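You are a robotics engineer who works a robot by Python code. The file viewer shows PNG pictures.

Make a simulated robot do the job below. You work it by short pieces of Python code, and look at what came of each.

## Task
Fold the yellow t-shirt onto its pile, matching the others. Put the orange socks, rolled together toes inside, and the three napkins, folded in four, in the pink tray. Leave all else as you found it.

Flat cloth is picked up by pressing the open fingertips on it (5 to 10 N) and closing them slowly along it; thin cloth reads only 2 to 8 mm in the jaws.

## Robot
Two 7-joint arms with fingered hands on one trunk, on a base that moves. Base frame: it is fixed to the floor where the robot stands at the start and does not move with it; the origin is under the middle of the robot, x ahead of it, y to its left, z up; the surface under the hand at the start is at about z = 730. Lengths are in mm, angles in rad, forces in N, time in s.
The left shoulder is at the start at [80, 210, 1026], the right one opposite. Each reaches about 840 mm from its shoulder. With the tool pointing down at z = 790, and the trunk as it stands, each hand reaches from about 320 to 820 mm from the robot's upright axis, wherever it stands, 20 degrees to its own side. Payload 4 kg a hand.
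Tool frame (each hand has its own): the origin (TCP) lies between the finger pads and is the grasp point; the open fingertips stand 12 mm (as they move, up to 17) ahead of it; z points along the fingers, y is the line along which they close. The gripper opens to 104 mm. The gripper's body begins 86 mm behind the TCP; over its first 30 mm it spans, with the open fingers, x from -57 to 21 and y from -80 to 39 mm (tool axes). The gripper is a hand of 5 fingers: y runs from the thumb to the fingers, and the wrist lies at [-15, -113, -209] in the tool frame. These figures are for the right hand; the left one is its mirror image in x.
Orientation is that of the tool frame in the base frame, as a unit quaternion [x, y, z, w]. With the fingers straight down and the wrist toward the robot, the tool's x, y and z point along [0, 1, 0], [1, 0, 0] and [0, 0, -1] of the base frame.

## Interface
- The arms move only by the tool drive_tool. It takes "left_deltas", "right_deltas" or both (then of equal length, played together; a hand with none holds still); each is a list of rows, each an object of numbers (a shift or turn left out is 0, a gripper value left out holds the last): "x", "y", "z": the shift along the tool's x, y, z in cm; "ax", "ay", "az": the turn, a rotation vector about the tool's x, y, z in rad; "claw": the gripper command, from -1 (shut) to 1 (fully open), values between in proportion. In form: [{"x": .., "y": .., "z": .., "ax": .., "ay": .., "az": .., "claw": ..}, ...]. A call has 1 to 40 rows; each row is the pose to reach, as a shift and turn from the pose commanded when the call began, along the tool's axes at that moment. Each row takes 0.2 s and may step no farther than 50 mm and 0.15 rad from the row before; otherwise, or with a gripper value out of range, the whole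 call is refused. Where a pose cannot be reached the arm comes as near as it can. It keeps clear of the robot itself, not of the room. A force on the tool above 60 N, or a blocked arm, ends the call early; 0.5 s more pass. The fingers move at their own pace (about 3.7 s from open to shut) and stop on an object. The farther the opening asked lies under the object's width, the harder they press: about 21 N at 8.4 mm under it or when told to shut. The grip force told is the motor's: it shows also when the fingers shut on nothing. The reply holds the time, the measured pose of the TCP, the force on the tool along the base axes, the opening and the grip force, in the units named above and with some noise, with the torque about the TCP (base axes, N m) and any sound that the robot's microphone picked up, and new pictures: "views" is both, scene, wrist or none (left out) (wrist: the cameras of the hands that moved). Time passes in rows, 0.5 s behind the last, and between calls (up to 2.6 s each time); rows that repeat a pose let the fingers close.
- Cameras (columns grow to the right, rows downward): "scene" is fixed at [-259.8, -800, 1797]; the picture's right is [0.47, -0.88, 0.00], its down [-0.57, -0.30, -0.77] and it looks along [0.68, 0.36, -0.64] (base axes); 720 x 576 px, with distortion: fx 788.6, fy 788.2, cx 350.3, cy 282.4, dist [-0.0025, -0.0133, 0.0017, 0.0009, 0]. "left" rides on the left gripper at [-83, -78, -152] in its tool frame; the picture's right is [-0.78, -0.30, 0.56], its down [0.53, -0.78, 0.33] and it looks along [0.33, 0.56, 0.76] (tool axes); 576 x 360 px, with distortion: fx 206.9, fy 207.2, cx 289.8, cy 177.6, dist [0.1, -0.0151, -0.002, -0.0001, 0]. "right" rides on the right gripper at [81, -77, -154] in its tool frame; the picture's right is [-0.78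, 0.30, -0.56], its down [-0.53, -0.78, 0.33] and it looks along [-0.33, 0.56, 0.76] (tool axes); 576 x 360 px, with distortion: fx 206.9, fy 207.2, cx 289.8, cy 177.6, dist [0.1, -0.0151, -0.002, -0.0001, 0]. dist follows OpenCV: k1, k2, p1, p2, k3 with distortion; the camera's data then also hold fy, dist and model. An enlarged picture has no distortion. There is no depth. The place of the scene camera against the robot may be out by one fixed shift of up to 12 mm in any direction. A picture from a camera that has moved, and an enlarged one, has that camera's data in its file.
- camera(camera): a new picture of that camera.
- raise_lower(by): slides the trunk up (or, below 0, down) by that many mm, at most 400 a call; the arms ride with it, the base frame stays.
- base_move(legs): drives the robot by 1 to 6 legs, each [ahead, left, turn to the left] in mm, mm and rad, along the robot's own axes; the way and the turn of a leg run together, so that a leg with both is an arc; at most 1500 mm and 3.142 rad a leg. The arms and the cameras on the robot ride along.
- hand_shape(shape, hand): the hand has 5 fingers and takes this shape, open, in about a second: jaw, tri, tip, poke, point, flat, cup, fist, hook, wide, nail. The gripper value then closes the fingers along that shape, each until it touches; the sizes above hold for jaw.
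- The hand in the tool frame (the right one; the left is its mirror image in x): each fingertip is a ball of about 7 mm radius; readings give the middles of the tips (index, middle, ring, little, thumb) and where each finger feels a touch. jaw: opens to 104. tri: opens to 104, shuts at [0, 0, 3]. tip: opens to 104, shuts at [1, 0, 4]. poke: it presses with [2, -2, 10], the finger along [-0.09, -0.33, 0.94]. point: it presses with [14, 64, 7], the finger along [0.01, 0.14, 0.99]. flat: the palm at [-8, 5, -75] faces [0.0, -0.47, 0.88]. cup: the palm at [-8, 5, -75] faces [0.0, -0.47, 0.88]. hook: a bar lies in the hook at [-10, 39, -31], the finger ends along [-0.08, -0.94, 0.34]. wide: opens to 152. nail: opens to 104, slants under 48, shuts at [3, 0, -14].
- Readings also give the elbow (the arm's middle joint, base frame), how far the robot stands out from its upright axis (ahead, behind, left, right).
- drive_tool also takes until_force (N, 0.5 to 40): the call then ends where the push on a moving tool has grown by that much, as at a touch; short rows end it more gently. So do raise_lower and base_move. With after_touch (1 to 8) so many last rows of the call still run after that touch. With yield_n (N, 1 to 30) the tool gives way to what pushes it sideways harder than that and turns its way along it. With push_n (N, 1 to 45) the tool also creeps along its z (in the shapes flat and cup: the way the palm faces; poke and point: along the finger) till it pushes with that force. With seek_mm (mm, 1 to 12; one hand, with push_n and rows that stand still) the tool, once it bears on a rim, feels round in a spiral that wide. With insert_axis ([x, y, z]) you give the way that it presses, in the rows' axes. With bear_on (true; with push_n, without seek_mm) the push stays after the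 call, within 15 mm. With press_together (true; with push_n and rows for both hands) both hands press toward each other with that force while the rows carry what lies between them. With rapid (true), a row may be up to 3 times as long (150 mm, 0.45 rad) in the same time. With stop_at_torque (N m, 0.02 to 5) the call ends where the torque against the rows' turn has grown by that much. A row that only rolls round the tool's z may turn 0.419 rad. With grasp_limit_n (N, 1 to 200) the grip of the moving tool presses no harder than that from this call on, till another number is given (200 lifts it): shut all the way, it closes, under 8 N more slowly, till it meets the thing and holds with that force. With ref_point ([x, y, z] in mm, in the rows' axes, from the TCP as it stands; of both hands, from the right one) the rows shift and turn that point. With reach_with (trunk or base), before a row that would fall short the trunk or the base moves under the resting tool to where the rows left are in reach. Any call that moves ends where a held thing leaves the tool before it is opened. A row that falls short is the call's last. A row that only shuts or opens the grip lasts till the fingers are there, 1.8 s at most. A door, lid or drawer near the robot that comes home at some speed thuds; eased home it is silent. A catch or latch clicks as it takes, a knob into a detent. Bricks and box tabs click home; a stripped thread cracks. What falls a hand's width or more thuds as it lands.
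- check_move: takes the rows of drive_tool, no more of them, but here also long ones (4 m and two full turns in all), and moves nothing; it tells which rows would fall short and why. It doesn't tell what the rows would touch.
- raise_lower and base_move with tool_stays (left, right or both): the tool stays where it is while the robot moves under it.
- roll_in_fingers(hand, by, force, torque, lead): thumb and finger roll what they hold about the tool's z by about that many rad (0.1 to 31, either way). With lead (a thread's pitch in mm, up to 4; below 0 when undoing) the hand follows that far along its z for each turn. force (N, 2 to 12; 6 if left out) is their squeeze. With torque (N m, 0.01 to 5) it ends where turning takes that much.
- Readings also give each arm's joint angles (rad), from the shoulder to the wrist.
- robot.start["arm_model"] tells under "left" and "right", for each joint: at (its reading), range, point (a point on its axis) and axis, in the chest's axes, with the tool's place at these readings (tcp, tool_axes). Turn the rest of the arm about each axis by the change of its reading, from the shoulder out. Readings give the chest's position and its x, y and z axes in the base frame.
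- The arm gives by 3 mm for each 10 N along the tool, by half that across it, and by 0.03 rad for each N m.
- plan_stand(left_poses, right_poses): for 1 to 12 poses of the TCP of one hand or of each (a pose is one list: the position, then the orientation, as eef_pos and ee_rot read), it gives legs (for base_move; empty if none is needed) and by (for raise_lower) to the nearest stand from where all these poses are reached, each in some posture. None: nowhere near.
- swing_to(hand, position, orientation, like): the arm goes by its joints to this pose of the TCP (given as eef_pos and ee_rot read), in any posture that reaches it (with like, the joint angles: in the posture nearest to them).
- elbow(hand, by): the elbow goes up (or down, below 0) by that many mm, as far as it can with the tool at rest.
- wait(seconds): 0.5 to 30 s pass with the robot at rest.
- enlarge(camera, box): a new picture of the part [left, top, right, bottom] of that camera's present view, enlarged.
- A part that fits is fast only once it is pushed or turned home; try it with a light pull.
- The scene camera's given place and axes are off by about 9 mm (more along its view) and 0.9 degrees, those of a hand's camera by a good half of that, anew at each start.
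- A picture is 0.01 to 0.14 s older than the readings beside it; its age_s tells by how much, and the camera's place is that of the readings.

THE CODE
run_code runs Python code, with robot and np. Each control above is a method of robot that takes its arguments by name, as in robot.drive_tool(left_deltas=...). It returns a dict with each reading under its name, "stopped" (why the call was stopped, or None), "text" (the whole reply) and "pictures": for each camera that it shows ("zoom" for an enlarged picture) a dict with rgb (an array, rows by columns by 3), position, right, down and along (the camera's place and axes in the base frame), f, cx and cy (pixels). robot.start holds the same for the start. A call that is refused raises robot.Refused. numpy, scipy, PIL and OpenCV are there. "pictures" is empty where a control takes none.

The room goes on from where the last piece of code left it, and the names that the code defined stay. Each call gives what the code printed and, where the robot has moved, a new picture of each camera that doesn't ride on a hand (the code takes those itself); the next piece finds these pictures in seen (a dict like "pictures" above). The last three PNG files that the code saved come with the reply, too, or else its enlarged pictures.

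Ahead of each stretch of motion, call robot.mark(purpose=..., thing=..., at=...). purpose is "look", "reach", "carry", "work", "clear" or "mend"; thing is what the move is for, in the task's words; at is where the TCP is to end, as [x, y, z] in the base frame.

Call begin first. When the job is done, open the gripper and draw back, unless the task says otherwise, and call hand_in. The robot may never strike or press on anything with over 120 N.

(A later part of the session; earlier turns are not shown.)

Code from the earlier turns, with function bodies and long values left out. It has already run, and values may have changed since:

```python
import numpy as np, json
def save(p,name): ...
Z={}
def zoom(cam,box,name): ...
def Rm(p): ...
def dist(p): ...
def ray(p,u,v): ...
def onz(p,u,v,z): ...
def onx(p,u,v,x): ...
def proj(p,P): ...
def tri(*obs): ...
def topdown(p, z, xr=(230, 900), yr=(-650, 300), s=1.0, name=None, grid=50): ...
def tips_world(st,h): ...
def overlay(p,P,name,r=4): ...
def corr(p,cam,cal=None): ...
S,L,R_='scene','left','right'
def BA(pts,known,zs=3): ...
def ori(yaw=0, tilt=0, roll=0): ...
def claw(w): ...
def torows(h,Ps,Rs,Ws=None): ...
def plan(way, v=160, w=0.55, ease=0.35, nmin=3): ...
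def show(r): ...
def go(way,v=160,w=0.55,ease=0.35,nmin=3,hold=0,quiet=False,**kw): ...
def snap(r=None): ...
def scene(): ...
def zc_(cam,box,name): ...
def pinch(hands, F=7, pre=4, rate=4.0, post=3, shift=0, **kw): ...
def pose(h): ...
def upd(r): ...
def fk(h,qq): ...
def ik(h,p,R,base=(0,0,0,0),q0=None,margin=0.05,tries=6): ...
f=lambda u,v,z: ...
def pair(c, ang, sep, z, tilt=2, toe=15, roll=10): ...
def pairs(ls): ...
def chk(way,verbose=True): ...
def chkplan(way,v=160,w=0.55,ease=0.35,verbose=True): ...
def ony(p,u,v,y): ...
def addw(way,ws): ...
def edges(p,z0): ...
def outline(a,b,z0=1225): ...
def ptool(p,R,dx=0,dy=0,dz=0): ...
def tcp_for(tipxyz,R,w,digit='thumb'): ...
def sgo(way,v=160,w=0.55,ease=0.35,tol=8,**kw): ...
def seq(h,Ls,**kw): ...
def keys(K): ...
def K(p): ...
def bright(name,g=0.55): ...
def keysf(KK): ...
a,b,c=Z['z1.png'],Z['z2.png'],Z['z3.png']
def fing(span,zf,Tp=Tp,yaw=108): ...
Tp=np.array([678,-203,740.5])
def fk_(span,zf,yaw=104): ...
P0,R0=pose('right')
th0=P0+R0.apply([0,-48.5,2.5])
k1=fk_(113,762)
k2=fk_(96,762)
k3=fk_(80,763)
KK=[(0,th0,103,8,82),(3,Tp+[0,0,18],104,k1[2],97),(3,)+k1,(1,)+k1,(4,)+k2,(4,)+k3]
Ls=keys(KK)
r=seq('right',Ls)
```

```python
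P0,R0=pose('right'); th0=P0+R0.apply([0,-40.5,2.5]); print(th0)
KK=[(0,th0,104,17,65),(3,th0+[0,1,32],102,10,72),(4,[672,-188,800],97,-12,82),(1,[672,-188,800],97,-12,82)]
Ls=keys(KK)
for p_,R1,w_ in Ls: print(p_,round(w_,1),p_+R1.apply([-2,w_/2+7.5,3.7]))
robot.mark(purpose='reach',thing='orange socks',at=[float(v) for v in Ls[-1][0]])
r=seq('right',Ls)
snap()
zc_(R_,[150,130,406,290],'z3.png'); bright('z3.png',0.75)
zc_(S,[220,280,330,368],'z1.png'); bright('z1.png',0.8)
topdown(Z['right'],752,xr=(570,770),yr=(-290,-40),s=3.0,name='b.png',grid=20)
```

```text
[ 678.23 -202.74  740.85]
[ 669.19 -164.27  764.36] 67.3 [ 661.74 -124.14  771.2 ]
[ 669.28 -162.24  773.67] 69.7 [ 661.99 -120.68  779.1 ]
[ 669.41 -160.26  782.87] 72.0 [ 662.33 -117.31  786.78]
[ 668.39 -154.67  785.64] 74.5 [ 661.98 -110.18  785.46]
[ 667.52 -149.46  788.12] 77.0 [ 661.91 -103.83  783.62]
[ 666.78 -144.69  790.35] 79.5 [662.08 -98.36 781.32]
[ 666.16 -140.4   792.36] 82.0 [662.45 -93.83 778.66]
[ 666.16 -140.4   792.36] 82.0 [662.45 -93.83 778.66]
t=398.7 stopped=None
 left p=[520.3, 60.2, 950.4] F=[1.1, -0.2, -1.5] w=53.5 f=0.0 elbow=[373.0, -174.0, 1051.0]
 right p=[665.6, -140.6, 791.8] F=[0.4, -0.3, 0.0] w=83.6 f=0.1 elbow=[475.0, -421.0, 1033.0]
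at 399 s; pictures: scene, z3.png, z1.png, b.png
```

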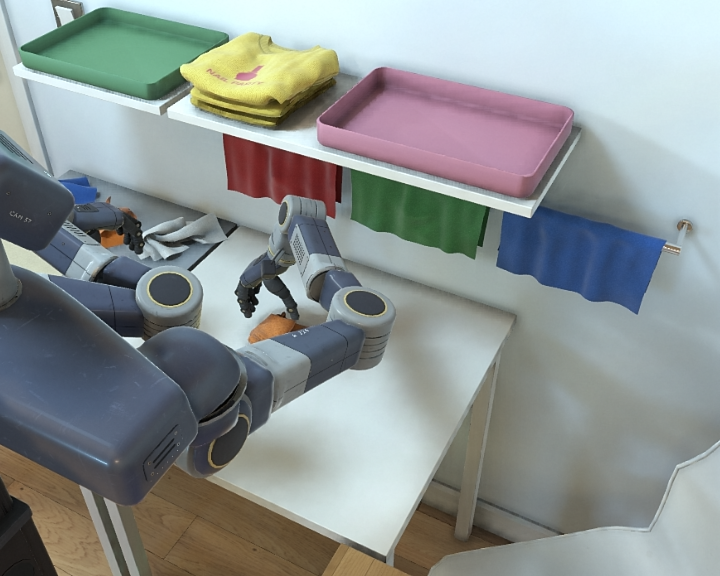

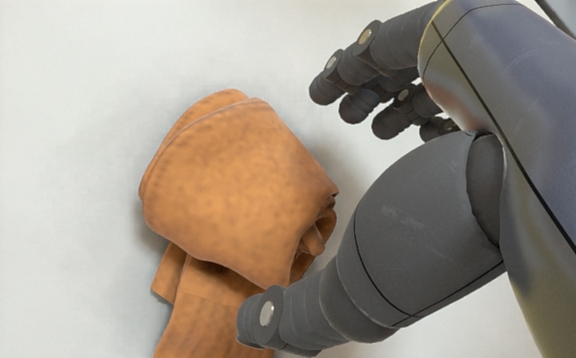

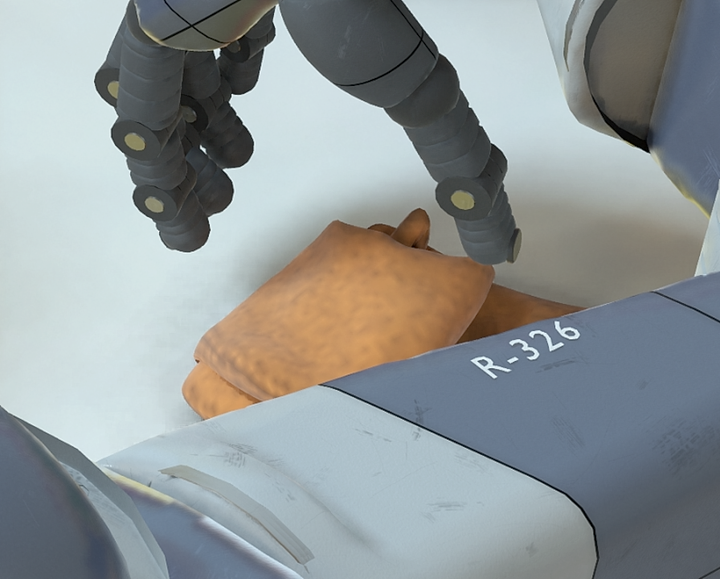

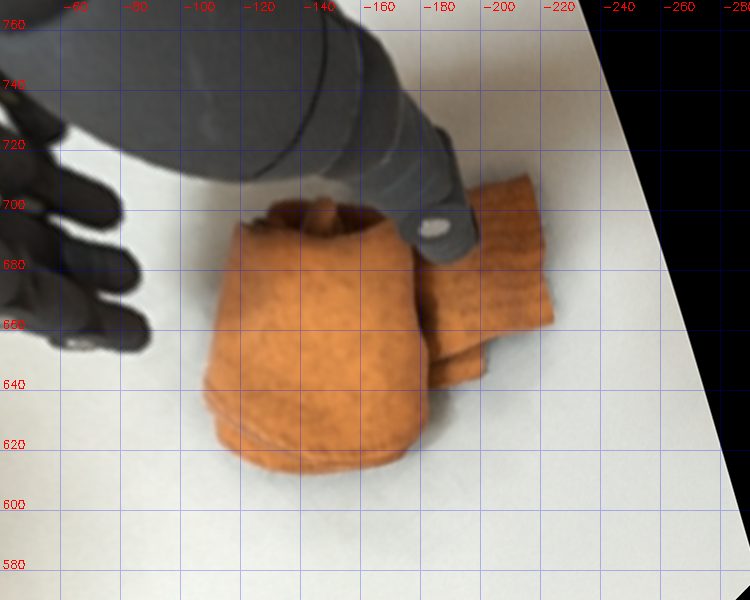

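```python
P0,R0=pose('right'); f0=P0+R0.apply([-2,48.5,3.7]); print(f0)
KK=[(0,f0,97,-12,82),(3,[655,-98,765],89,-7,82),(2,[655,-98,741],88,-5.5,82),(6,[654.5,-113,740.5],88,-8,55),(6,[654,-127,740.5],88,-13,28),(5,[653.8,-139,741.5],88,-16,5),(3,[653.8,-141,742],88,-16,0)]
Ls=keysf(KK)
for p_,R1,w_ in Ls[::2]: print(p_,round(w_,1),p_+R1.apply([0,-w_/2-7.5,2.5]))
robot.mark(purpose='reach',thing='orange socks',at=[float(v) for v in Ls[-1][0]])
r=seq('right',Ls,grasp_limit_n=10)
print(r['right_fingertips'])
snap()
zc_(R_,[170,140,378,270],'z3.png'); bright('z3.png',0.75)
zc_(S,[220,280,330,368],'z1.png'); bright('z1.png',0.8)
zc_(L,[330,70,470,170],'z2.png')
```

```text
[661.71 -94.01 778.22]
[ 661.03 -142.41  786.15] 82.0 [ 664.67 -190.43  792.39]
[ 652.17 -145.65  774.58] 82.0 [ 651.32 -194.08  778.01]
[ 651.33 -145.82  749.33] 82.0 [ 649.64 -194.31  751.49]
[ 651.32 -146.23  749.36] 73.0 [ 649.79 -190.21  751.73]
[ 651.32 -146.64  749.27] 64.0 [ 649.94 -186.12  751.71]
[ 651.31 -147.05  749.04] 55.0 [ 650.09 -182.04  751.43]
[ 651.31 -147.02  749.27] 46.0 [ 650.24 -177.49  751.93]
[ 651.3  -147.01  749.24] 37.0 [ 650.4  -172.98  751.9 ]
[ 651.3  -147.03  748.94] 28.0 [ 650.55 -168.53  751.34]
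[ 651.38 -147.2   748.63] 18.8 [ 650.79 -164.18  750.35]
[ 651.46 -147.4   748.13] 9.6 [ 651.02 -159.91  748.99]
[ 651.53 -147.38  747.75] 3.3 [ 651.2  -156.88  747.87]
[ 651.59 -147.12  747.62] 0.0 [ 651.31 -155.01  747.29]
t=404.1 stopped=None
 left p=[520.3, 60.2, 950.4] F=[1.1, -0.9, -1.4] w=53.5 f=0.1 elbow=[372.0, -174.0, 1052.0]
 right p=[651.2, -148.0, 747.8] F=[0.5, -0.5, 0.7] w=17.8 f=9.9 elbow=[469.0, -427.0, 1018.0]
[[5.8, 13.9, 2.9], [-10.4, 15.2, 2.3], [-28.8, 11.6, 1.2], [-42.5, 12.9, -12.2], [0.8, -10.4, 0.8]]
at 404 s; pictures: scene, z3.png, z1.png, z2.png
```

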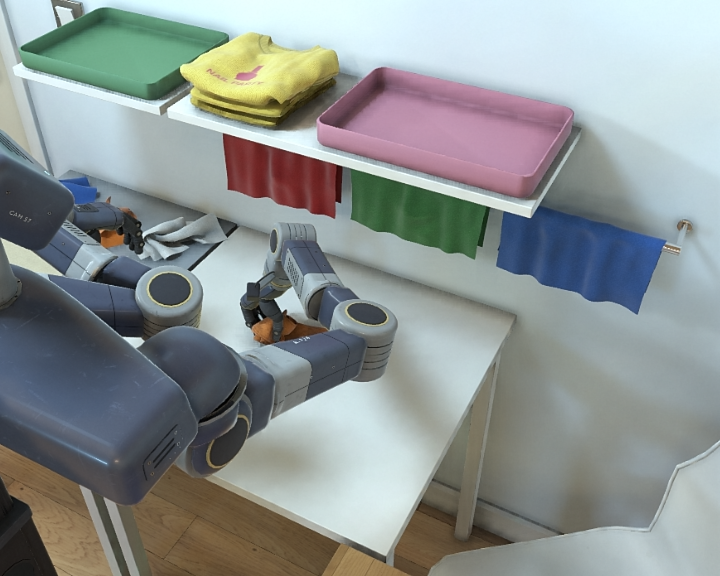

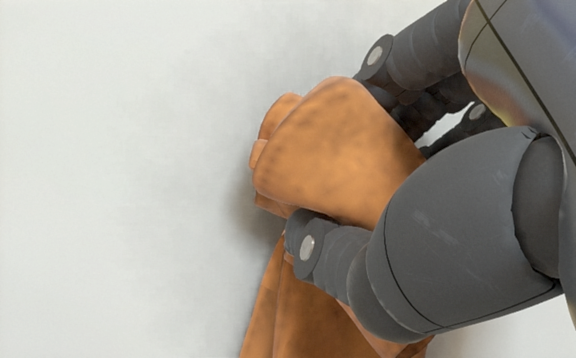

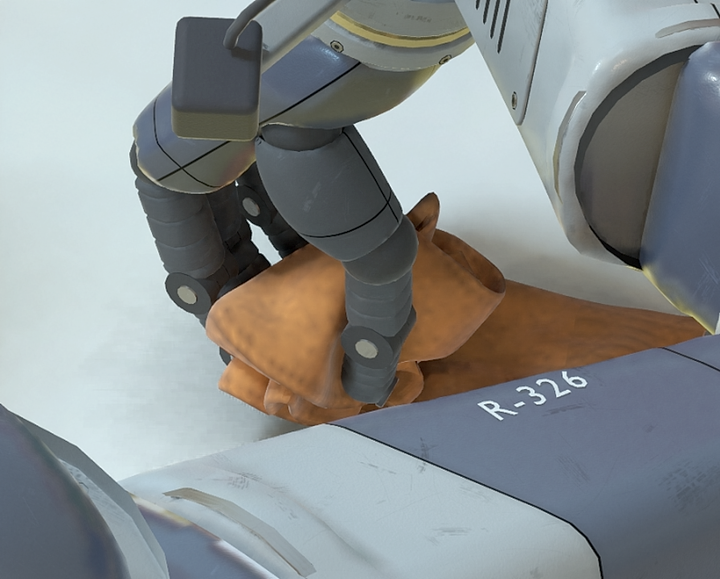

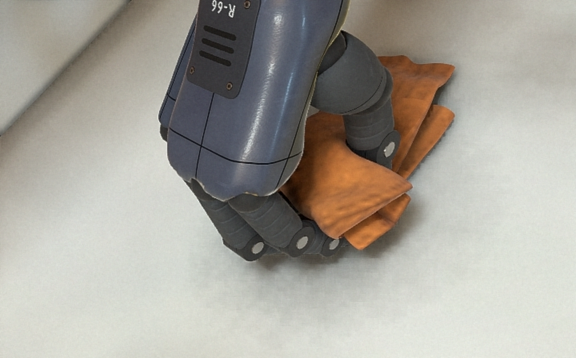

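```python
robot.mark(purpose='carry',thing='orange socks',at=[860,-485,1188])
way={'right':[(np.array([642,-155,835.]),ori(84,-8)),(np.array([622,-260,880.]),ori(45,8)),(np.array([605,-420,890.]),ori(5,18))]}
r=sgo(way,v=170,w=0.7)
snap()
zc_(R_,[150,130,406,290],'z3.png'); bright('z3.png',0.75)
p=scene(); 
u_,v_=proj(p,np.array([605,-420,860.]))[:2] if np.ndim(proj(p,np.array([605,-420,860.])))==1 else proj(p,np.array([605,-420,860.]))[0]
print(u_,v_)
zc_(S,[int(u_-70),int(v_-56),int(u_+70),int(v_+56)],'z1.png')
print(r['right_joint angles'])
```

```text
t=408.1 stopped=None
 left p=[520.3, 59.4, 950.6] F=[1.3, -0.1, -1.1] w=53.5 f=0.0 elbow=[373.0, -174.0, 1051.0]
 right p=[606.3, -418.6, 890.7] F=[1.6, -1.1, 0.0] w=16.5 f=9.7 elbow=[211.0, -630.0, 971.0]
392.45674995503475 357.1867142807714
[1.415, 1.108, -1.529, 2.103, 0.661, -1.014, 0.616]
at 409 s; pictures: scene, r.png, z3.png, z1.png
```

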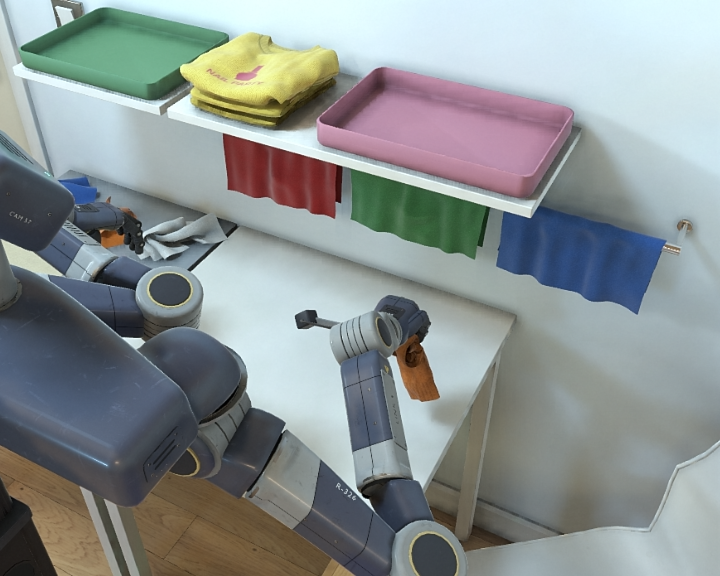

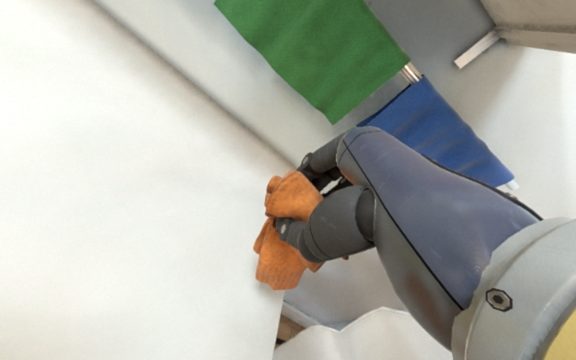

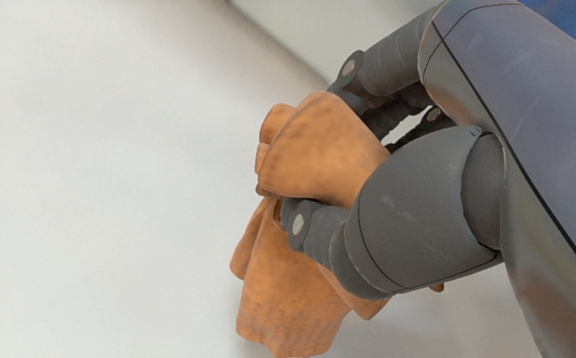

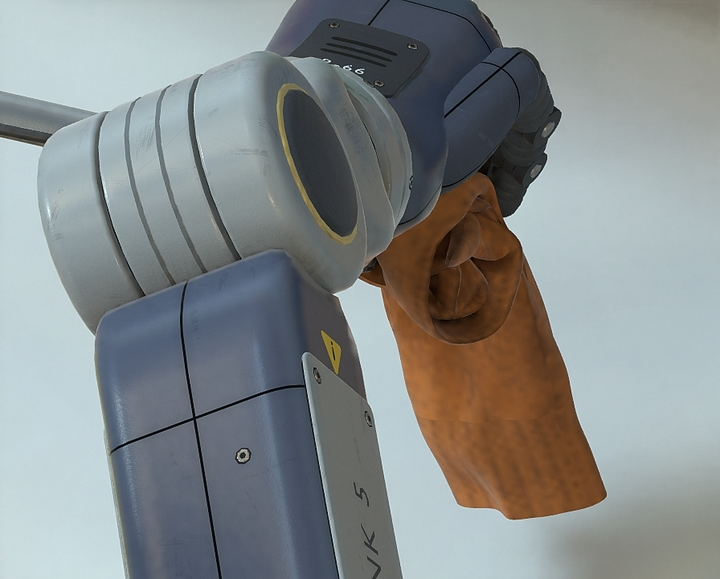

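```python
a,c=Z['z1.png'],Z['right']
P0,R0=pose('right')
for n,o in dict(cuffL=((a,458,505),(c,256,279)),cuffM=((a,510,518),(c,274,290)),cuffR=((a,605,497),(c,297,287)),rollend=((a,465,340),(c,314,270))).items():
    X,e=tri(*o); print(n,X,e,X-P0)
robot.mark(purpose='carry',thing='orange socks',at=[860,-485,1188])
r=robot.raise_lower(by=320); upd(r); show(r)
p=scene(); snap()
print(r['chest position'])
```

```text
cuffL [ 599.5 -459.3  782.6] [0.9, 0.9] [  -6.8  -40.7 -108.1]
cuffM [ 593.2 -480.1  793.5] [0.8, 0.8] [-13.1 -61.5 -97.2]
cuffR [ 606.8 -506.4  802.2] [1.9, 1.9] [  0.5 -87.8 -88.5]
rollend [ 581.5 -464.9  878.3] [1.5, 1.5] [-24.8 -46.3 -12.4]
t=412.9 stopped=None
 left p=[520.7, 58.8, 1270.0] F=[0.0, -0.1, -2.2] w=53.5 f=0.1 elbow=[372.0, -174.0, 1371.0]
 right p=[606.9, -419.0, 1210.7] F=[0.4, 0.2, -2.6] w=16.5 f=10.0 elbow=[211.0, -630.0, 1292.0]
[112.7, -153.7, 1425.6]
at 413 s; pictures: scene, l.png, r.png
```

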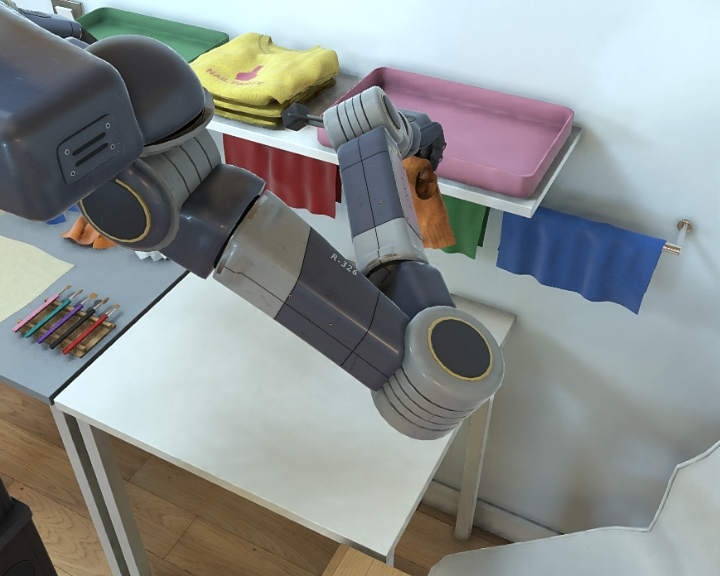

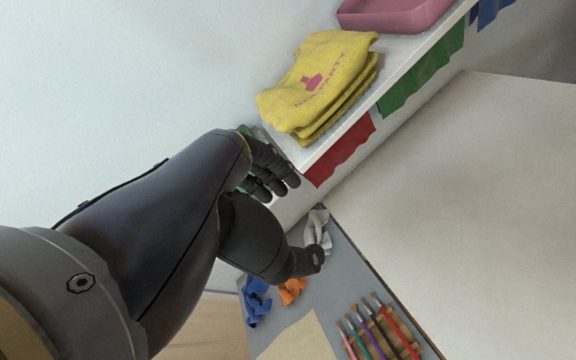

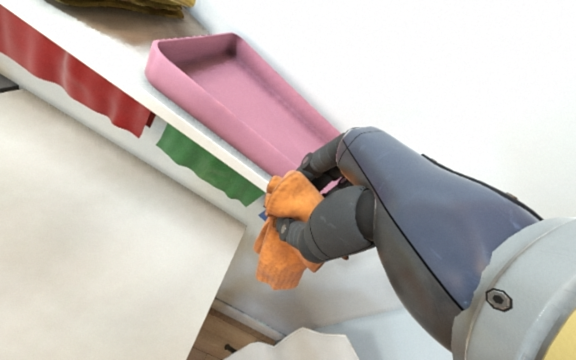

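```python
way={'right':[(np.array([622,-420,1295.]),ori(5,22)),(np.array([688,-422,1337.]),ori(5,28)),(np.array([752,-424,1312.]),ori(5,34)),(np.array([770,-428,1262.]),ori(5,38)),(np.array([820,-458,1220.]),ori(6,40)),(np.array([866,-482,1197.]),ori(6,40))]}
r=sgo(way,v=140,w=0.6)
snap()
zc_(R_,[150,130,406,290],'z3.png'); bright('z3.png',0.75)
zc_(S,[420,70,580,198],'z1.png')
print(r['right_joint angles'])
```

```text
t=419.6 stopped=None
 left p=[520.1, 58.9, 1270.8] F=[-0.8, -0.9, -0.8] w=53.5 f=0.0 elbow=[373.0, -174.0, 1371.0]
 right p=[865.3, -482.0, 1197.4] F=[0.0, -0.6, -0.3] w=16.5 f=10.6 elbow=[351.0, -587.0, 1307.0]
[0.876, 1.175, -1.452, 1.049, 0.682, -0.141, 0.497]
at 420 s; pictures: scene, r.png, z3.png, z1.png
```

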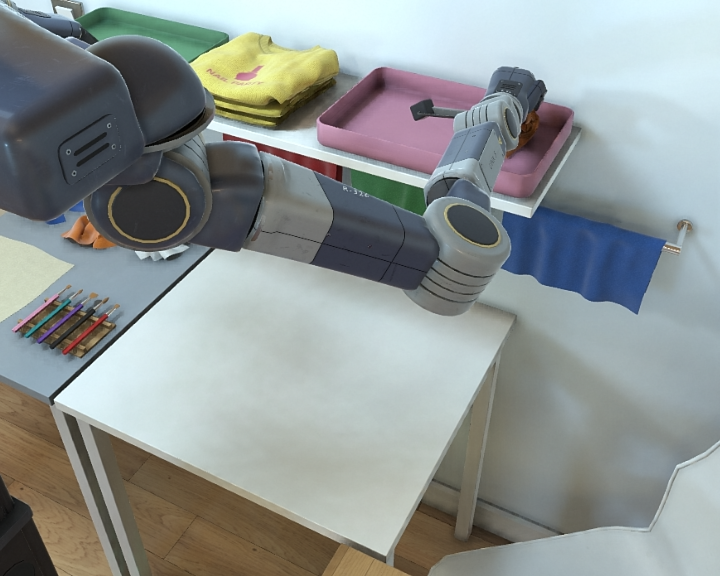

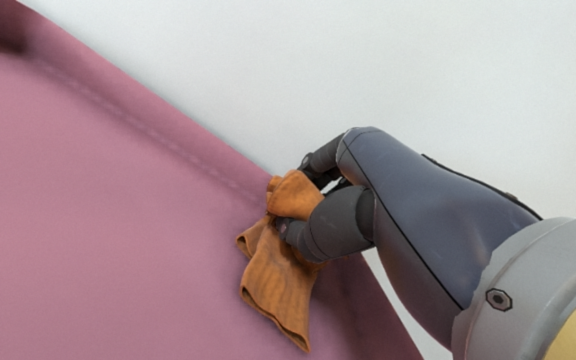

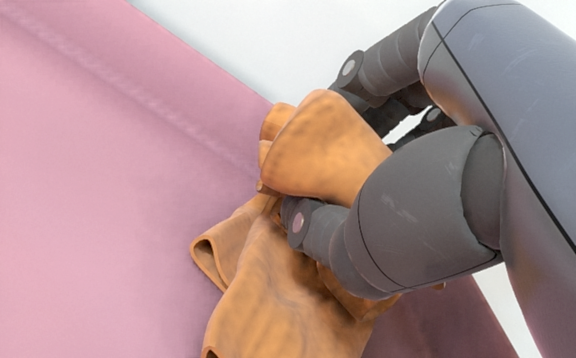

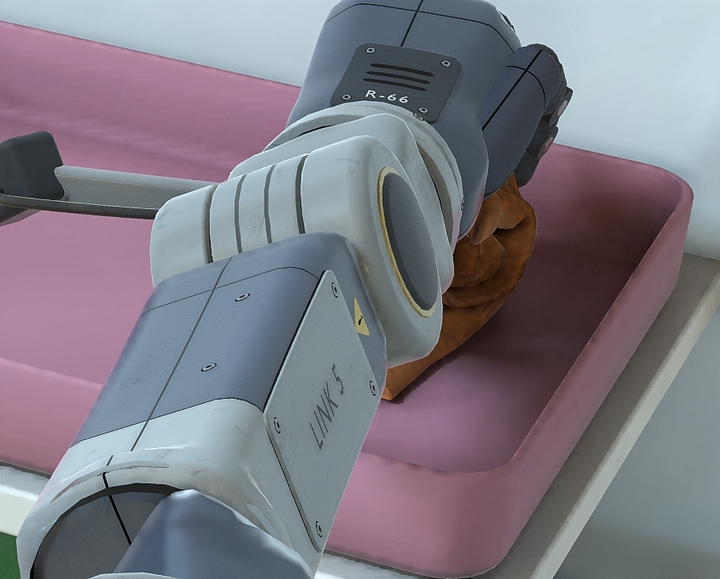

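```python
topdown(Z['right'],1163,xr=(740,940),yr=(-600,-380),s=3.0,name='b.png',grid=20)
for n,uv in dict(outerL=(236,240),innerL=(241,295),innerR=(308,351)).items(): print(n,onz(Z['right'],*uv,1163))
print(onz(Z['z1.png'],390,399,1162))
zc_(S,[500,95,560,160],'z1.png'); bright('z1.png',0.7)
print(tri((Z['right'],308,351),(corr(seen['scene'],S),506.5,158)))
```

```text
outerL [ 843.19 -454.72 1163.  ]
innerL [ 800.26 -467.86 1163.  ]
innerR [ 788.13 -517.69 1163.  ]
[ 794.72 -512.25 1162.  ]
(array([ 785.1, -514. , 1167.5]), [0.7, 0.7])
at 420 s; pictures: b.png, z1.png
```

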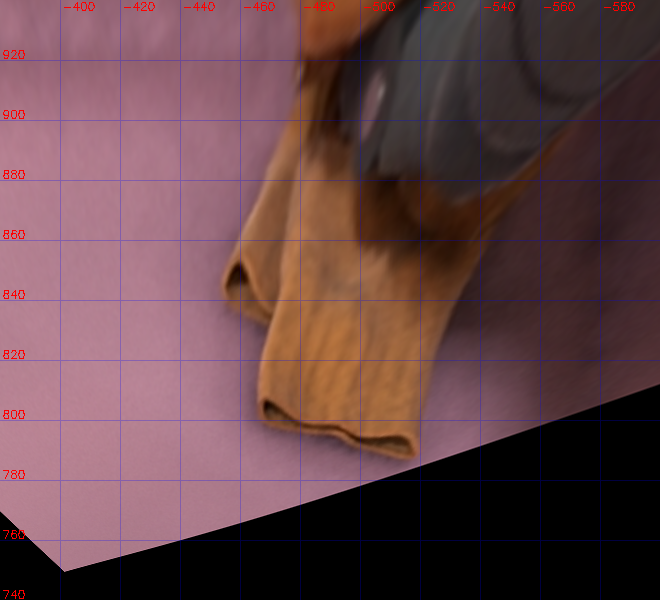

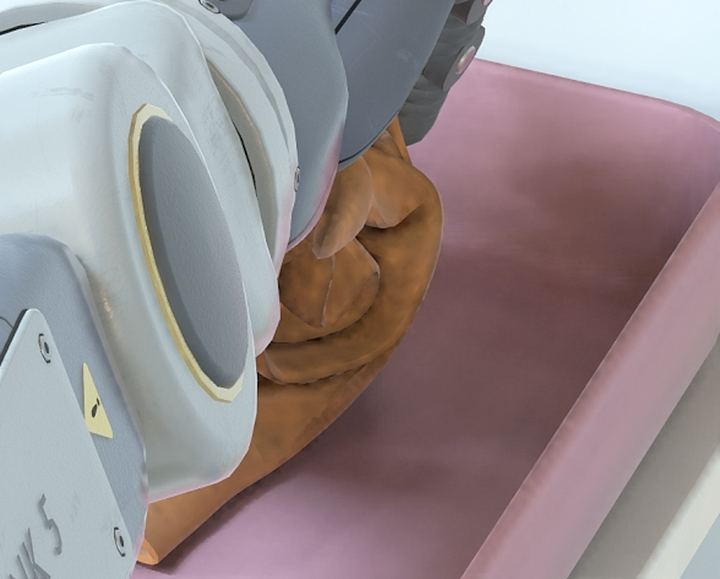

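```python
robot.mark(purpose='work',thing='orange socks',at=[845,-484,1182])
way={'right':[(np.array([858,-483,1187.]),ori(5,40)),(np.array([845,-484,1182.]),ori(4,37))]}
r=sgo(way,v=45,w=0.4,until_force=8)
snap()
zc_(R_,[150,130,406,290],'z3.png'); bright('z3.png',0.75)
zc_(S,[490,95,560,165],'z1.png'); bright('z1.png',0.7)
for n in ('right_joint angles',): print(r[n])
topdown(Z['right'],1163,xr=(740,940),yr=(-600,-380),s=3.0,name='b.png',grid=20)
```

```text
t=421.2 stopped=None
 left p=[520.4, 59.1, 1270.6] F=[-0.8, -0.9, -0.7] w=53.5 f=0.0 elbow=[373.0, -174.0, 1371.0]
 right p=[845.7, -484.1, 1182.8] F=[1.7, -2.0, 4.4] w=16.5 f=9.7 elbow=[335.0, -587.0, 1289.0]
[0.923, 1.112, -1.408, 1.134, 0.616, -0.241, 0.489]
at 421 s; pictures: scene, z3.png, z1.png, b.png
```

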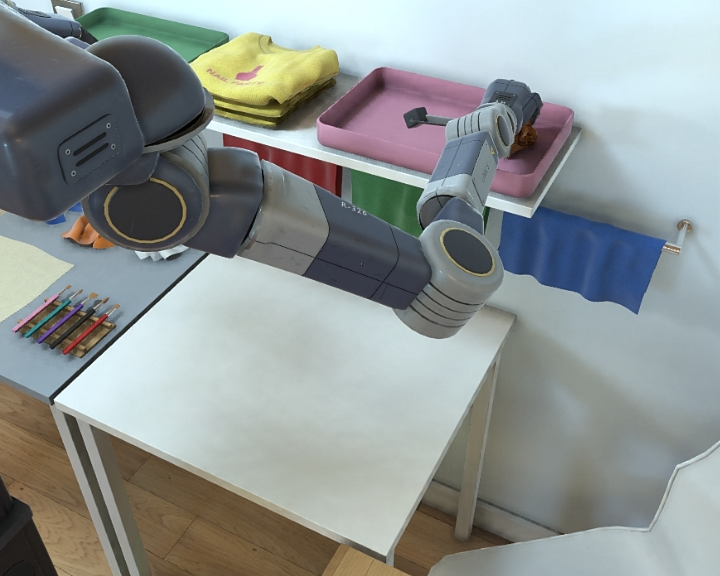

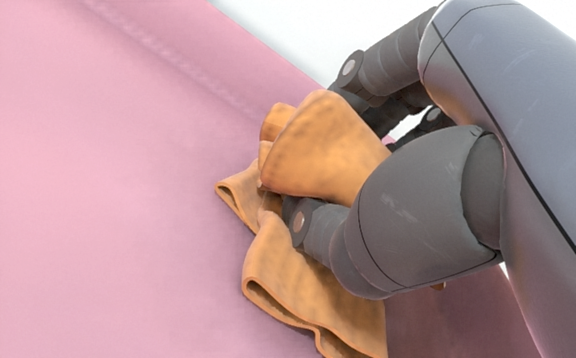

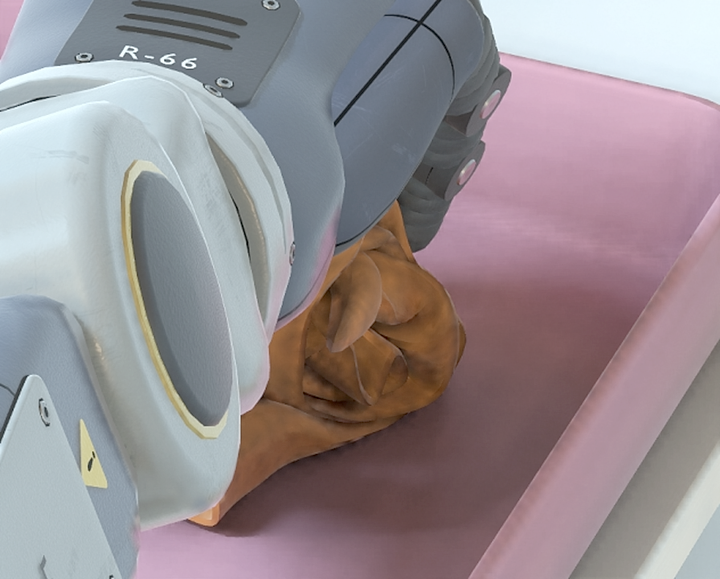

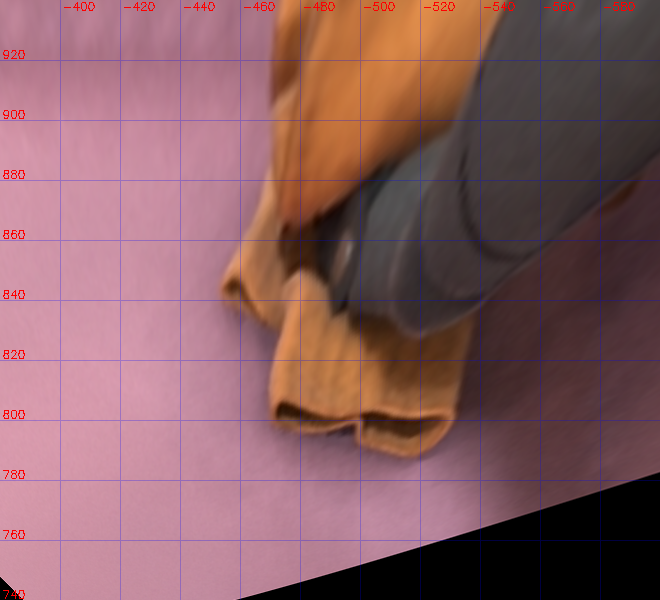

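```python
P0,R0=pose('right'); f0=P0+R0.apply([-2,15,3.7]); print(f0)
KK=[(0,f0,4,37,15),(3,[856,-485,1195],4,22,30),(3,[849,-485,1196],4,12,44),(3,[843,-485,1196],4,3,58),(2,[843,-485,1216],4,3,62),(3,[835,-483,1275],4,8,62)]
Ls=keysf(KK)
for p_,R1,w_ in Ls: print(p_,round(w_,1),p_+R1.apply([0,-w_/2-7.5,2.5]))
robot.mark(purpose='clear',thing='orange socks',at=[float(v) for v in Ls[-1][0]])
r=seq('right',Ls,grasp_limit_n=200)
snap()
zc_(R_,[150,130,406,290],'z3.png'); bright('z3.png',0.85)
zc_(S,[470,85,570,175],'z1.png'); bright('z1.png',0.8)
topdown(Z['right'],1175,xr=(740,940),yr=(-600,-380),s=3.0,name='b.png',grid=20)
```

```text
[ 859.97 -485.03 1188.98]
[ 841.75 -484.2  1184.85] 20.0 [ 828.26 -485.14 1173.46]
[ 837.73 -484.38 1187.21] 25.0 [ 821.09 -485.54 1175.9 ]
[ 833.67 -484.56 1190.  ] 30.0 [ 813.79 -485.95 1179.26]
[ 828.88 -484.73 1190.89] 34.7 [ 806.2  -486.31 1180.57]
[ 824.08 -484.9  1192.05] 39.3 [ 798.61 -486.68 1182.46]
[ 819.31 -485.07 1193.49] 44.0 [ 791.04 -487.05 1184.91]
[ 814.92 -485.24 1194.67] 48.7 [ 783.94 -487.4  1187.23]
[ 810.58 -485.4  1196.11] 53.3 [ 776.94 -487.75 1190.05]
[ 806.31 -485.56 1197.78] 58.0 [ 770.08 -488.09 1193.38]
[ 805.31 -485.63 1207.73] 60.0 [ 768.08 -488.23 1203.27]
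[ 804.31 -485.7  1217.68] 62.0 [ 766.09 -488.37 1213.17]
[ 801.61 -485.04 1236.22] 62.0 [ 763.54 -487.7  1230.6 ]
[ 798.95 -484.37 1254.76] 62.0 [ 761.05 -487.02 1248.03]
[ 796.31 -483.7  1273.31] 62.0 [ 758.63 -486.34 1265.47]
t=424.5 stopped=None
 left p=[520.2, 58.9, 1270.9] F=[0.2, -0.8, 0.4] w=53.5 f=0.0 elbow=[374.0, -174.0, 1370.0]
 right p=[796.5, -483.8, 1273.3] F=[-0.4, 2.6, -0.7] w=61.6 f=0.1 elbow=[369.0, -601.0, 1453.0]
at 425 s; pictures: scene, z3.png, z1.png, b.png
```

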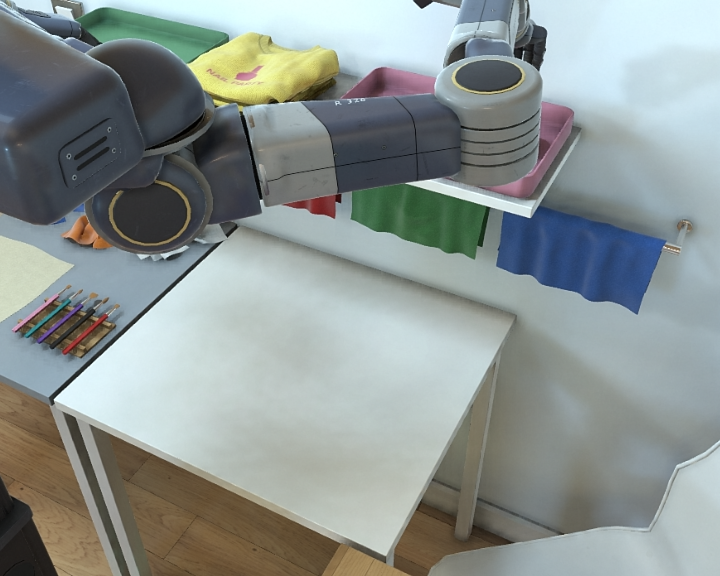

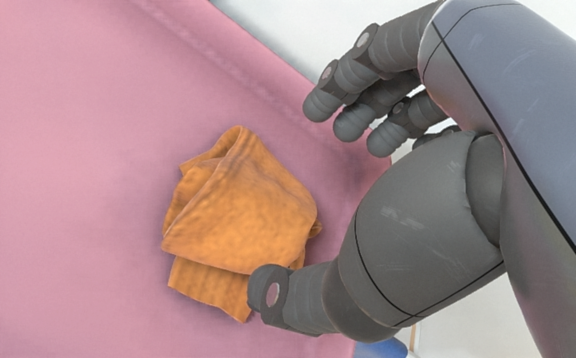

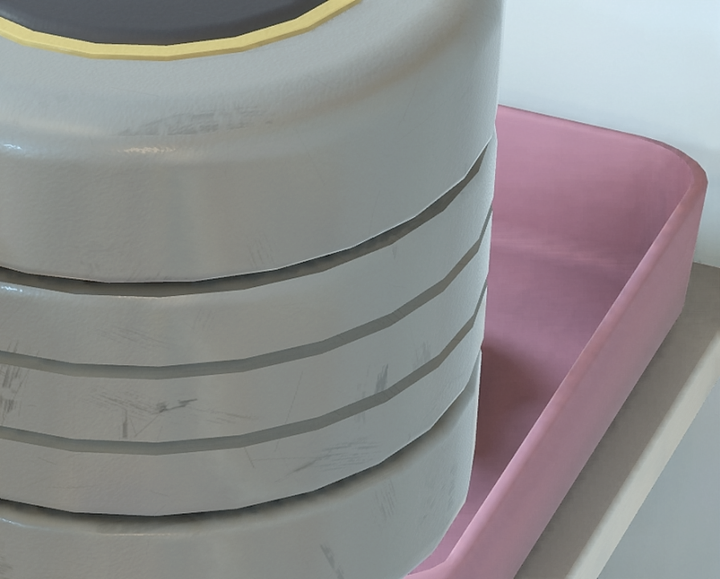

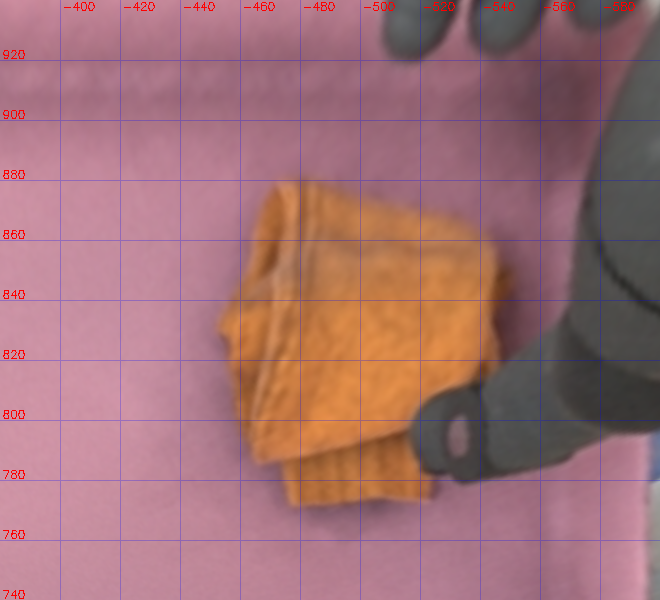

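```python
A1=Z['right']
robot.mark(purpose='clear',thing='orange socks',at=[600,-440,1245])
way={'right':[(np.array([700,-455,1280.]),ori(0,22),56),(np.array([600,-440,1245.]),ori(-4,38),50)]}
r=sgo(way,v=150,w=0.6)
snap()
zc_(S,[470,90,570,180],'z1.png'); bright('z1.png',0.8)
q=proj(Z['right'],np.array([830,-500,1180.])); print(q)
q=np.ravel(q)
zc_(R_,[int(q[0]-48),int(q[1]-30),int(q[0]+48),int(q[1]+30)],'z3.png')
print(r['right_joint angles'])
```

```text
t=426.8 stopped=None
 left p=[520.6, 59.1, 1270.6] F=[-1.6, -2.4, -1.5] w=53.5 f=0.2 elbow=[373.0, -174.0, 1371.0]
 right p=[600.2, -439.2, 1244.6] F=[-0.6, -1.2, -0.2] w=50.4 f=0.1 elbow=[154.0, -633.0, 1301.0]
[[273.1  181.57]]
[1.632, 1.126, -1.82, 2.255, -0.023, -0.801, 1.161]
at 427 s; pictures: scene, r.png, z1.png, z3.png
```

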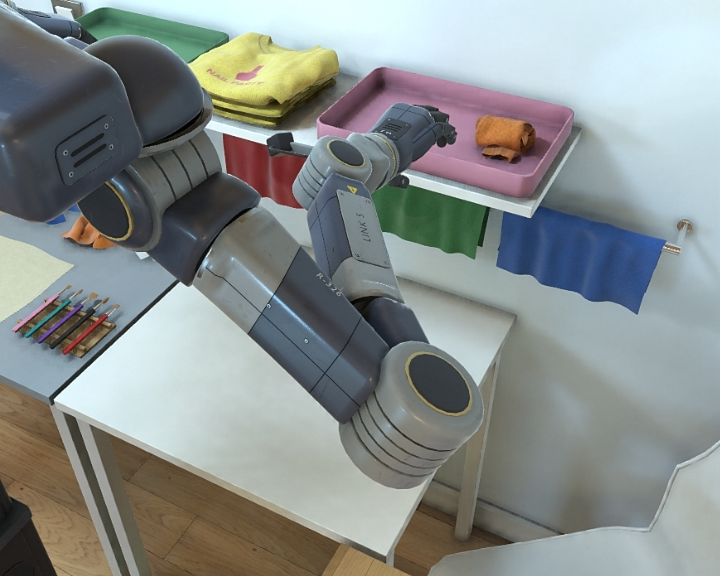

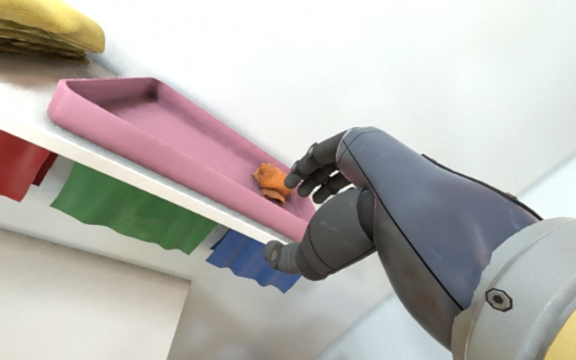

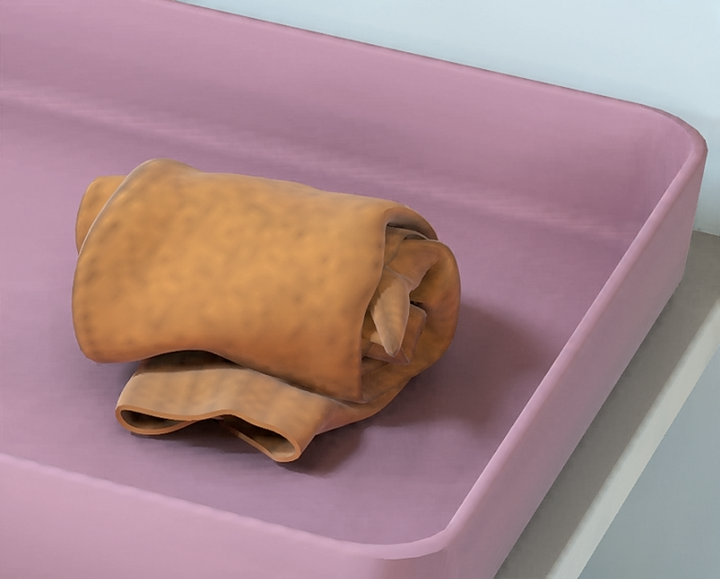

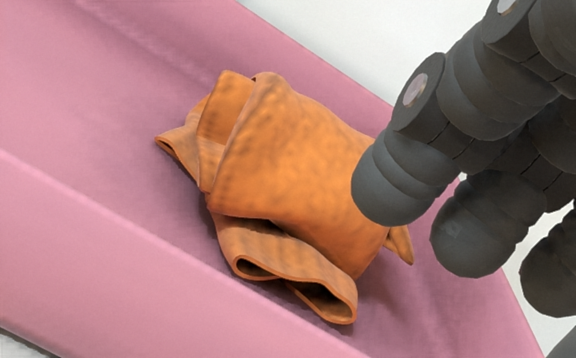

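```python
robot.mark(purpose='reach',thing='green napkin',at=[868,-440,1028])
r=robot.raise_lower(by=-260); upd(r); show(r)
snap()
zc_(S,[335,150,515,294],'z1.png')
print(r['chest position'])
```

```text
t=430.4 stopped=None
 left p=[520.8, 59.5, 1011.3] F=[-0.2, -0.8, -1.9] w=53.5 f=0.0 elbow=[373.0, -174.0, 1112.0]
 right p=[599.6, -439.3, 985.7] F=[1.3, -0.1, -0.5] w=50.4 f=0.0 elbow=[155.0, -635.9, 1046.0]
[111.9, -153.4, 1164.6]
at 430 s; pictures: scene, l.png, r.png, z1.png
```

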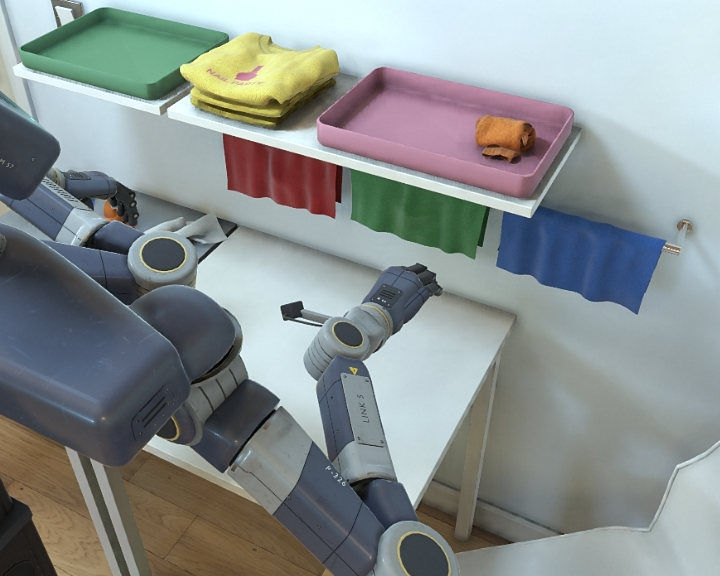

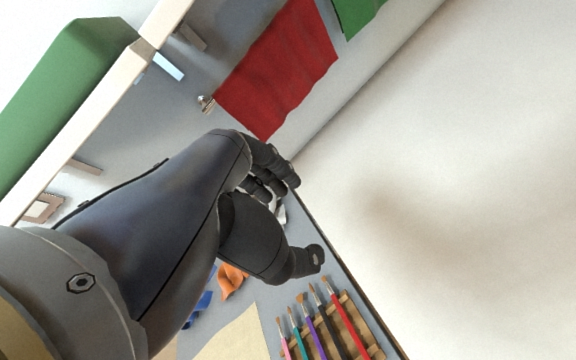

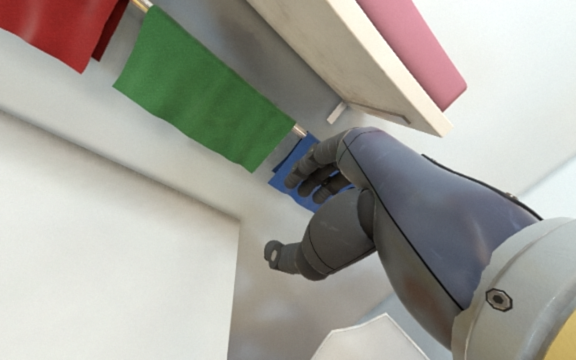

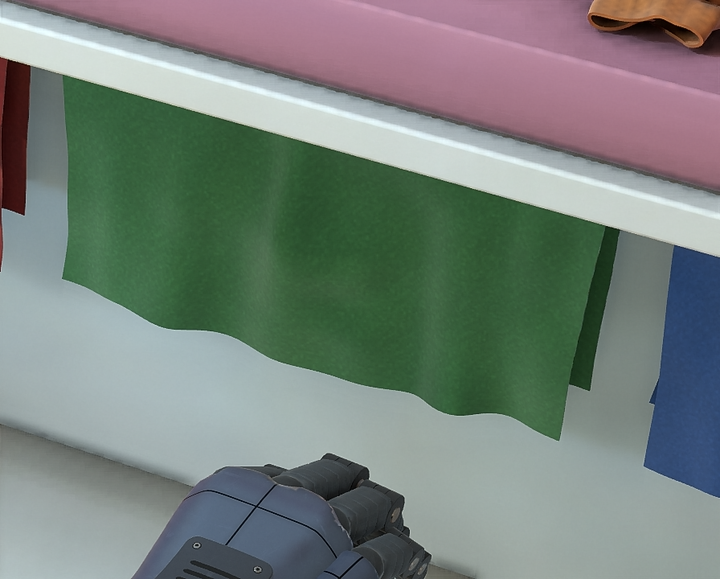

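```python
zc_(R_,[60,0,220,100],'z2.png')
zc_(R_,[220,95,348,195],'z3.png')
zc_(L,[270,0,400,81],'z4.png')
```

```text
at 430 s; pictures: z2.png, z3.png, z4.png
```

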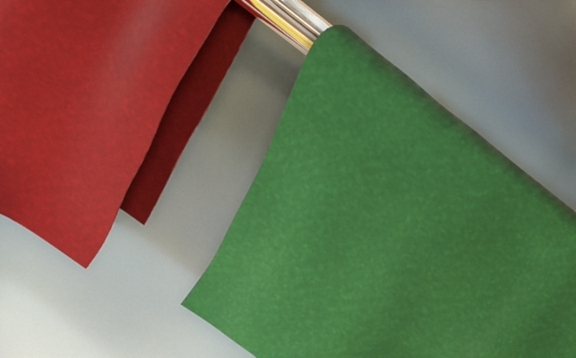

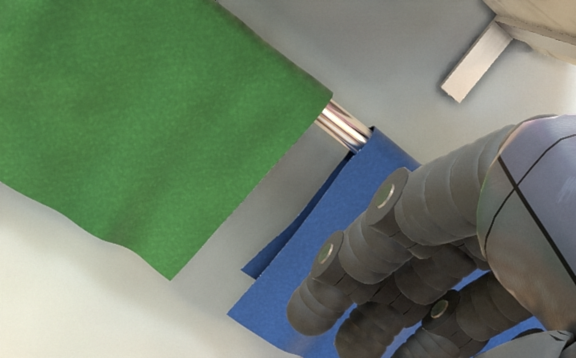

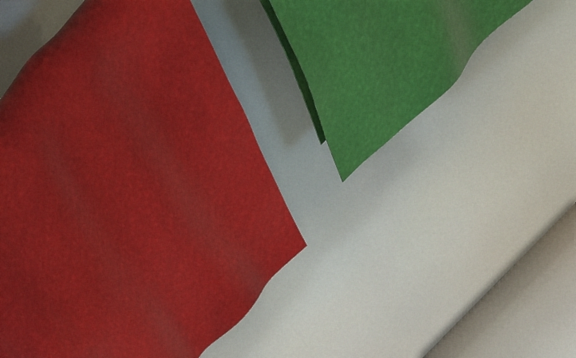

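```python
s1,r2,r3,l4=Z['z1.png'],Z['z2.png'],Z['z3.png'],Z['z4.png']
print('green FL',tri((s1,62,278),(r2,181,304),(l4,342,182)))
print('green FR',tri((s1,559,440),(r3,171,280)))
print('red FR',tri((r2,87,268),(l4,307,245)))
print('red BR',tri((s1,25,214),(r2,145,225)))
print('blue FL',tri((s1,644,466),(r3,228,315)))
print('blue BL',tri((s1,649,403),(r3,241,270)))
for x in (875,880,885):
    print(x,'green BL',onx(l4,322,145,x),'green BR',onx(s1,590,391,x))
for x in (866,870):
  print(x,'rail top/bottom near green L',onx(r2,330,27,x),onx(r2,308,55,x),' R',onx(r3,331,99,x),onx(r3,316,120,x),'cloth top',onx(r2,338,25,x),onx(r3,332,92,x))
print('bracket',onx(r3,450,98,944),onx(r3,505,30,944))
```

```text
green FL (array([ 865.3, -205.8,  904.3]), [0.1, 0.8, 0.8])
green FR (array([ 861.5, -462.6,  900.1]), [0.4, 0.4])
red FR (array([ 859.9, -174.2,  897.9]), [0.6, 0.6])
red BR (array([ 886.6, -174.4,  918.8]), [0.2, 0.2])
blue FL (array([ 859.9, -503.7,  900.7]), [0.9, 0.9])
blue BL (array([ 874.9, -497.7,  924.5]), [0.5, 0.5])
875 green BL [ 875.   -209.76  921.43] green BR [ 875.   -469.9   922.01]
880 green BL [ 880.   -212.15  919.02] green BR [ 880.   -468.48  918.13]
885 green BL [ 885.   -214.53  916.61] green BR [ 885.   -467.06  914.25]
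866 rail top/bottom near green L [ 866.   -209.52 1038.08] [ 866.   -207.14 1023.9 ]  R [ 866.   -474.29 1039.34] [ 866.   -474.82 1025.18] cloth top [ 866.   -211.54 1040.67] [ 866.   -472.29 1042.65]
870 rail top/bottom near green L [ 870.   -208.17 1037.9 ] [ 870.   -205.76 1023.58]  R [ 870.   -475.48 1039.17] [ 870.   -476.02 1024.87] cloth top [ 870.   -210.2  1040.51] [ 870.   -473.46 1042.51]
bracket [ 944.   -563.43 1085.86] [ 944.   -563.05 1141.  ]
at 430 s; pictures: none, as the robot has not moved
```

```python
def two(x,yc,z,tilt,sep=190,toe=8,w=None,dyaw=0):
    out={}
    for h,sg in (('left',1),('right',-1)):
        e=(np.array([x,yc+sg*sep/2,z],float),ori(-sg*toe+dyaw,tilt))
        out[h]=e+((w,) if w is not None else ())
    return out
def ways(ls): return {h:[l[h] for l in ls] for h in ('left','right')}
q={h:np.array(r[h+'_joint angles']) for h in ('left','right')}
for l in (two(790,-340,1033,65),two(869,-340,1032,65),two(740,-340,1030,50),two(760,-340,870,30),two(620,-340,758,40)):
    for h in ('left','right'):
        e,qq,el=ik(h,l[h][0],l[h][1],base=(109,-150,0,140),q0=q[h],tries=1); q[h]=qq
        print(h,l[h][0],round(float(e),1),qq,el)
w1={'left':[(np.array([630,-160,1025.]),ori(-12,52),52),two(790,-340,1033,65,w=50)['left']],'right':[(np.array([680,-438,1010.]),ori(3,56),50),two(790,-340,1033,65,w=50)['right']]}
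print(chk(w1))
```

```text
left [ 790. -245. 1033.] 0.0 [-1.15  0.88  1.05  1.19 -0.1   0.1  -0.65] [ 265. -151.  966.]
right [ 790. -435. 1033.] 0.0 [ 1.04  0.75 -1.14  1.48 -0.26 -0.01  0.95] [ 272. -538.  939.]
left [ 869. -245. 1032.] 0.0 [-0.83  1.02  0.87  0.79 -0.14  0.22 -0.58] [ 343. -133.  996.]
right [ 869. -435. 1032.] 0.0 [ 0.71  0.85 -0.88  1.11 -0.24  0.1   0.89] [ 342. -512.  958.]
left [ 740. -245. 1030.] 0.0 [-1.03  0.7   0.54  1.44  2.24  0.59 -2.68] [272. -99. 924.]
right [ 740. -435. 1030.] 0.0 [ 1.27  1.08 -1.48  1.73  0.17 -0.34  0.91] [ 247. -616. 1022.]
left [ 760. -245.  870.] 0.0 [-0.94  0.72  0.6   1.12  2.33  0.62 -2.69] [288. -95. 928.]
right [ 760. -435.  870.] 0.0 [ 1.1   1.13 -1.71  1.42  0.34 -0.33  0.89] [ 295. -610. 1041.]
left [ 620. -245.  758.] 0.0 [-1.17  0.2   0.36  1.24  1.69  0.68 -1.63] [198.  20. 866.]
right [ 620. -435.  758.] 0.0 [ 1.58  0.91 -2.26  1.53 -1.59 -0.42  2.51] [ 170. -603.  991.]
OK
True
at 430 s; pictures: scene
```

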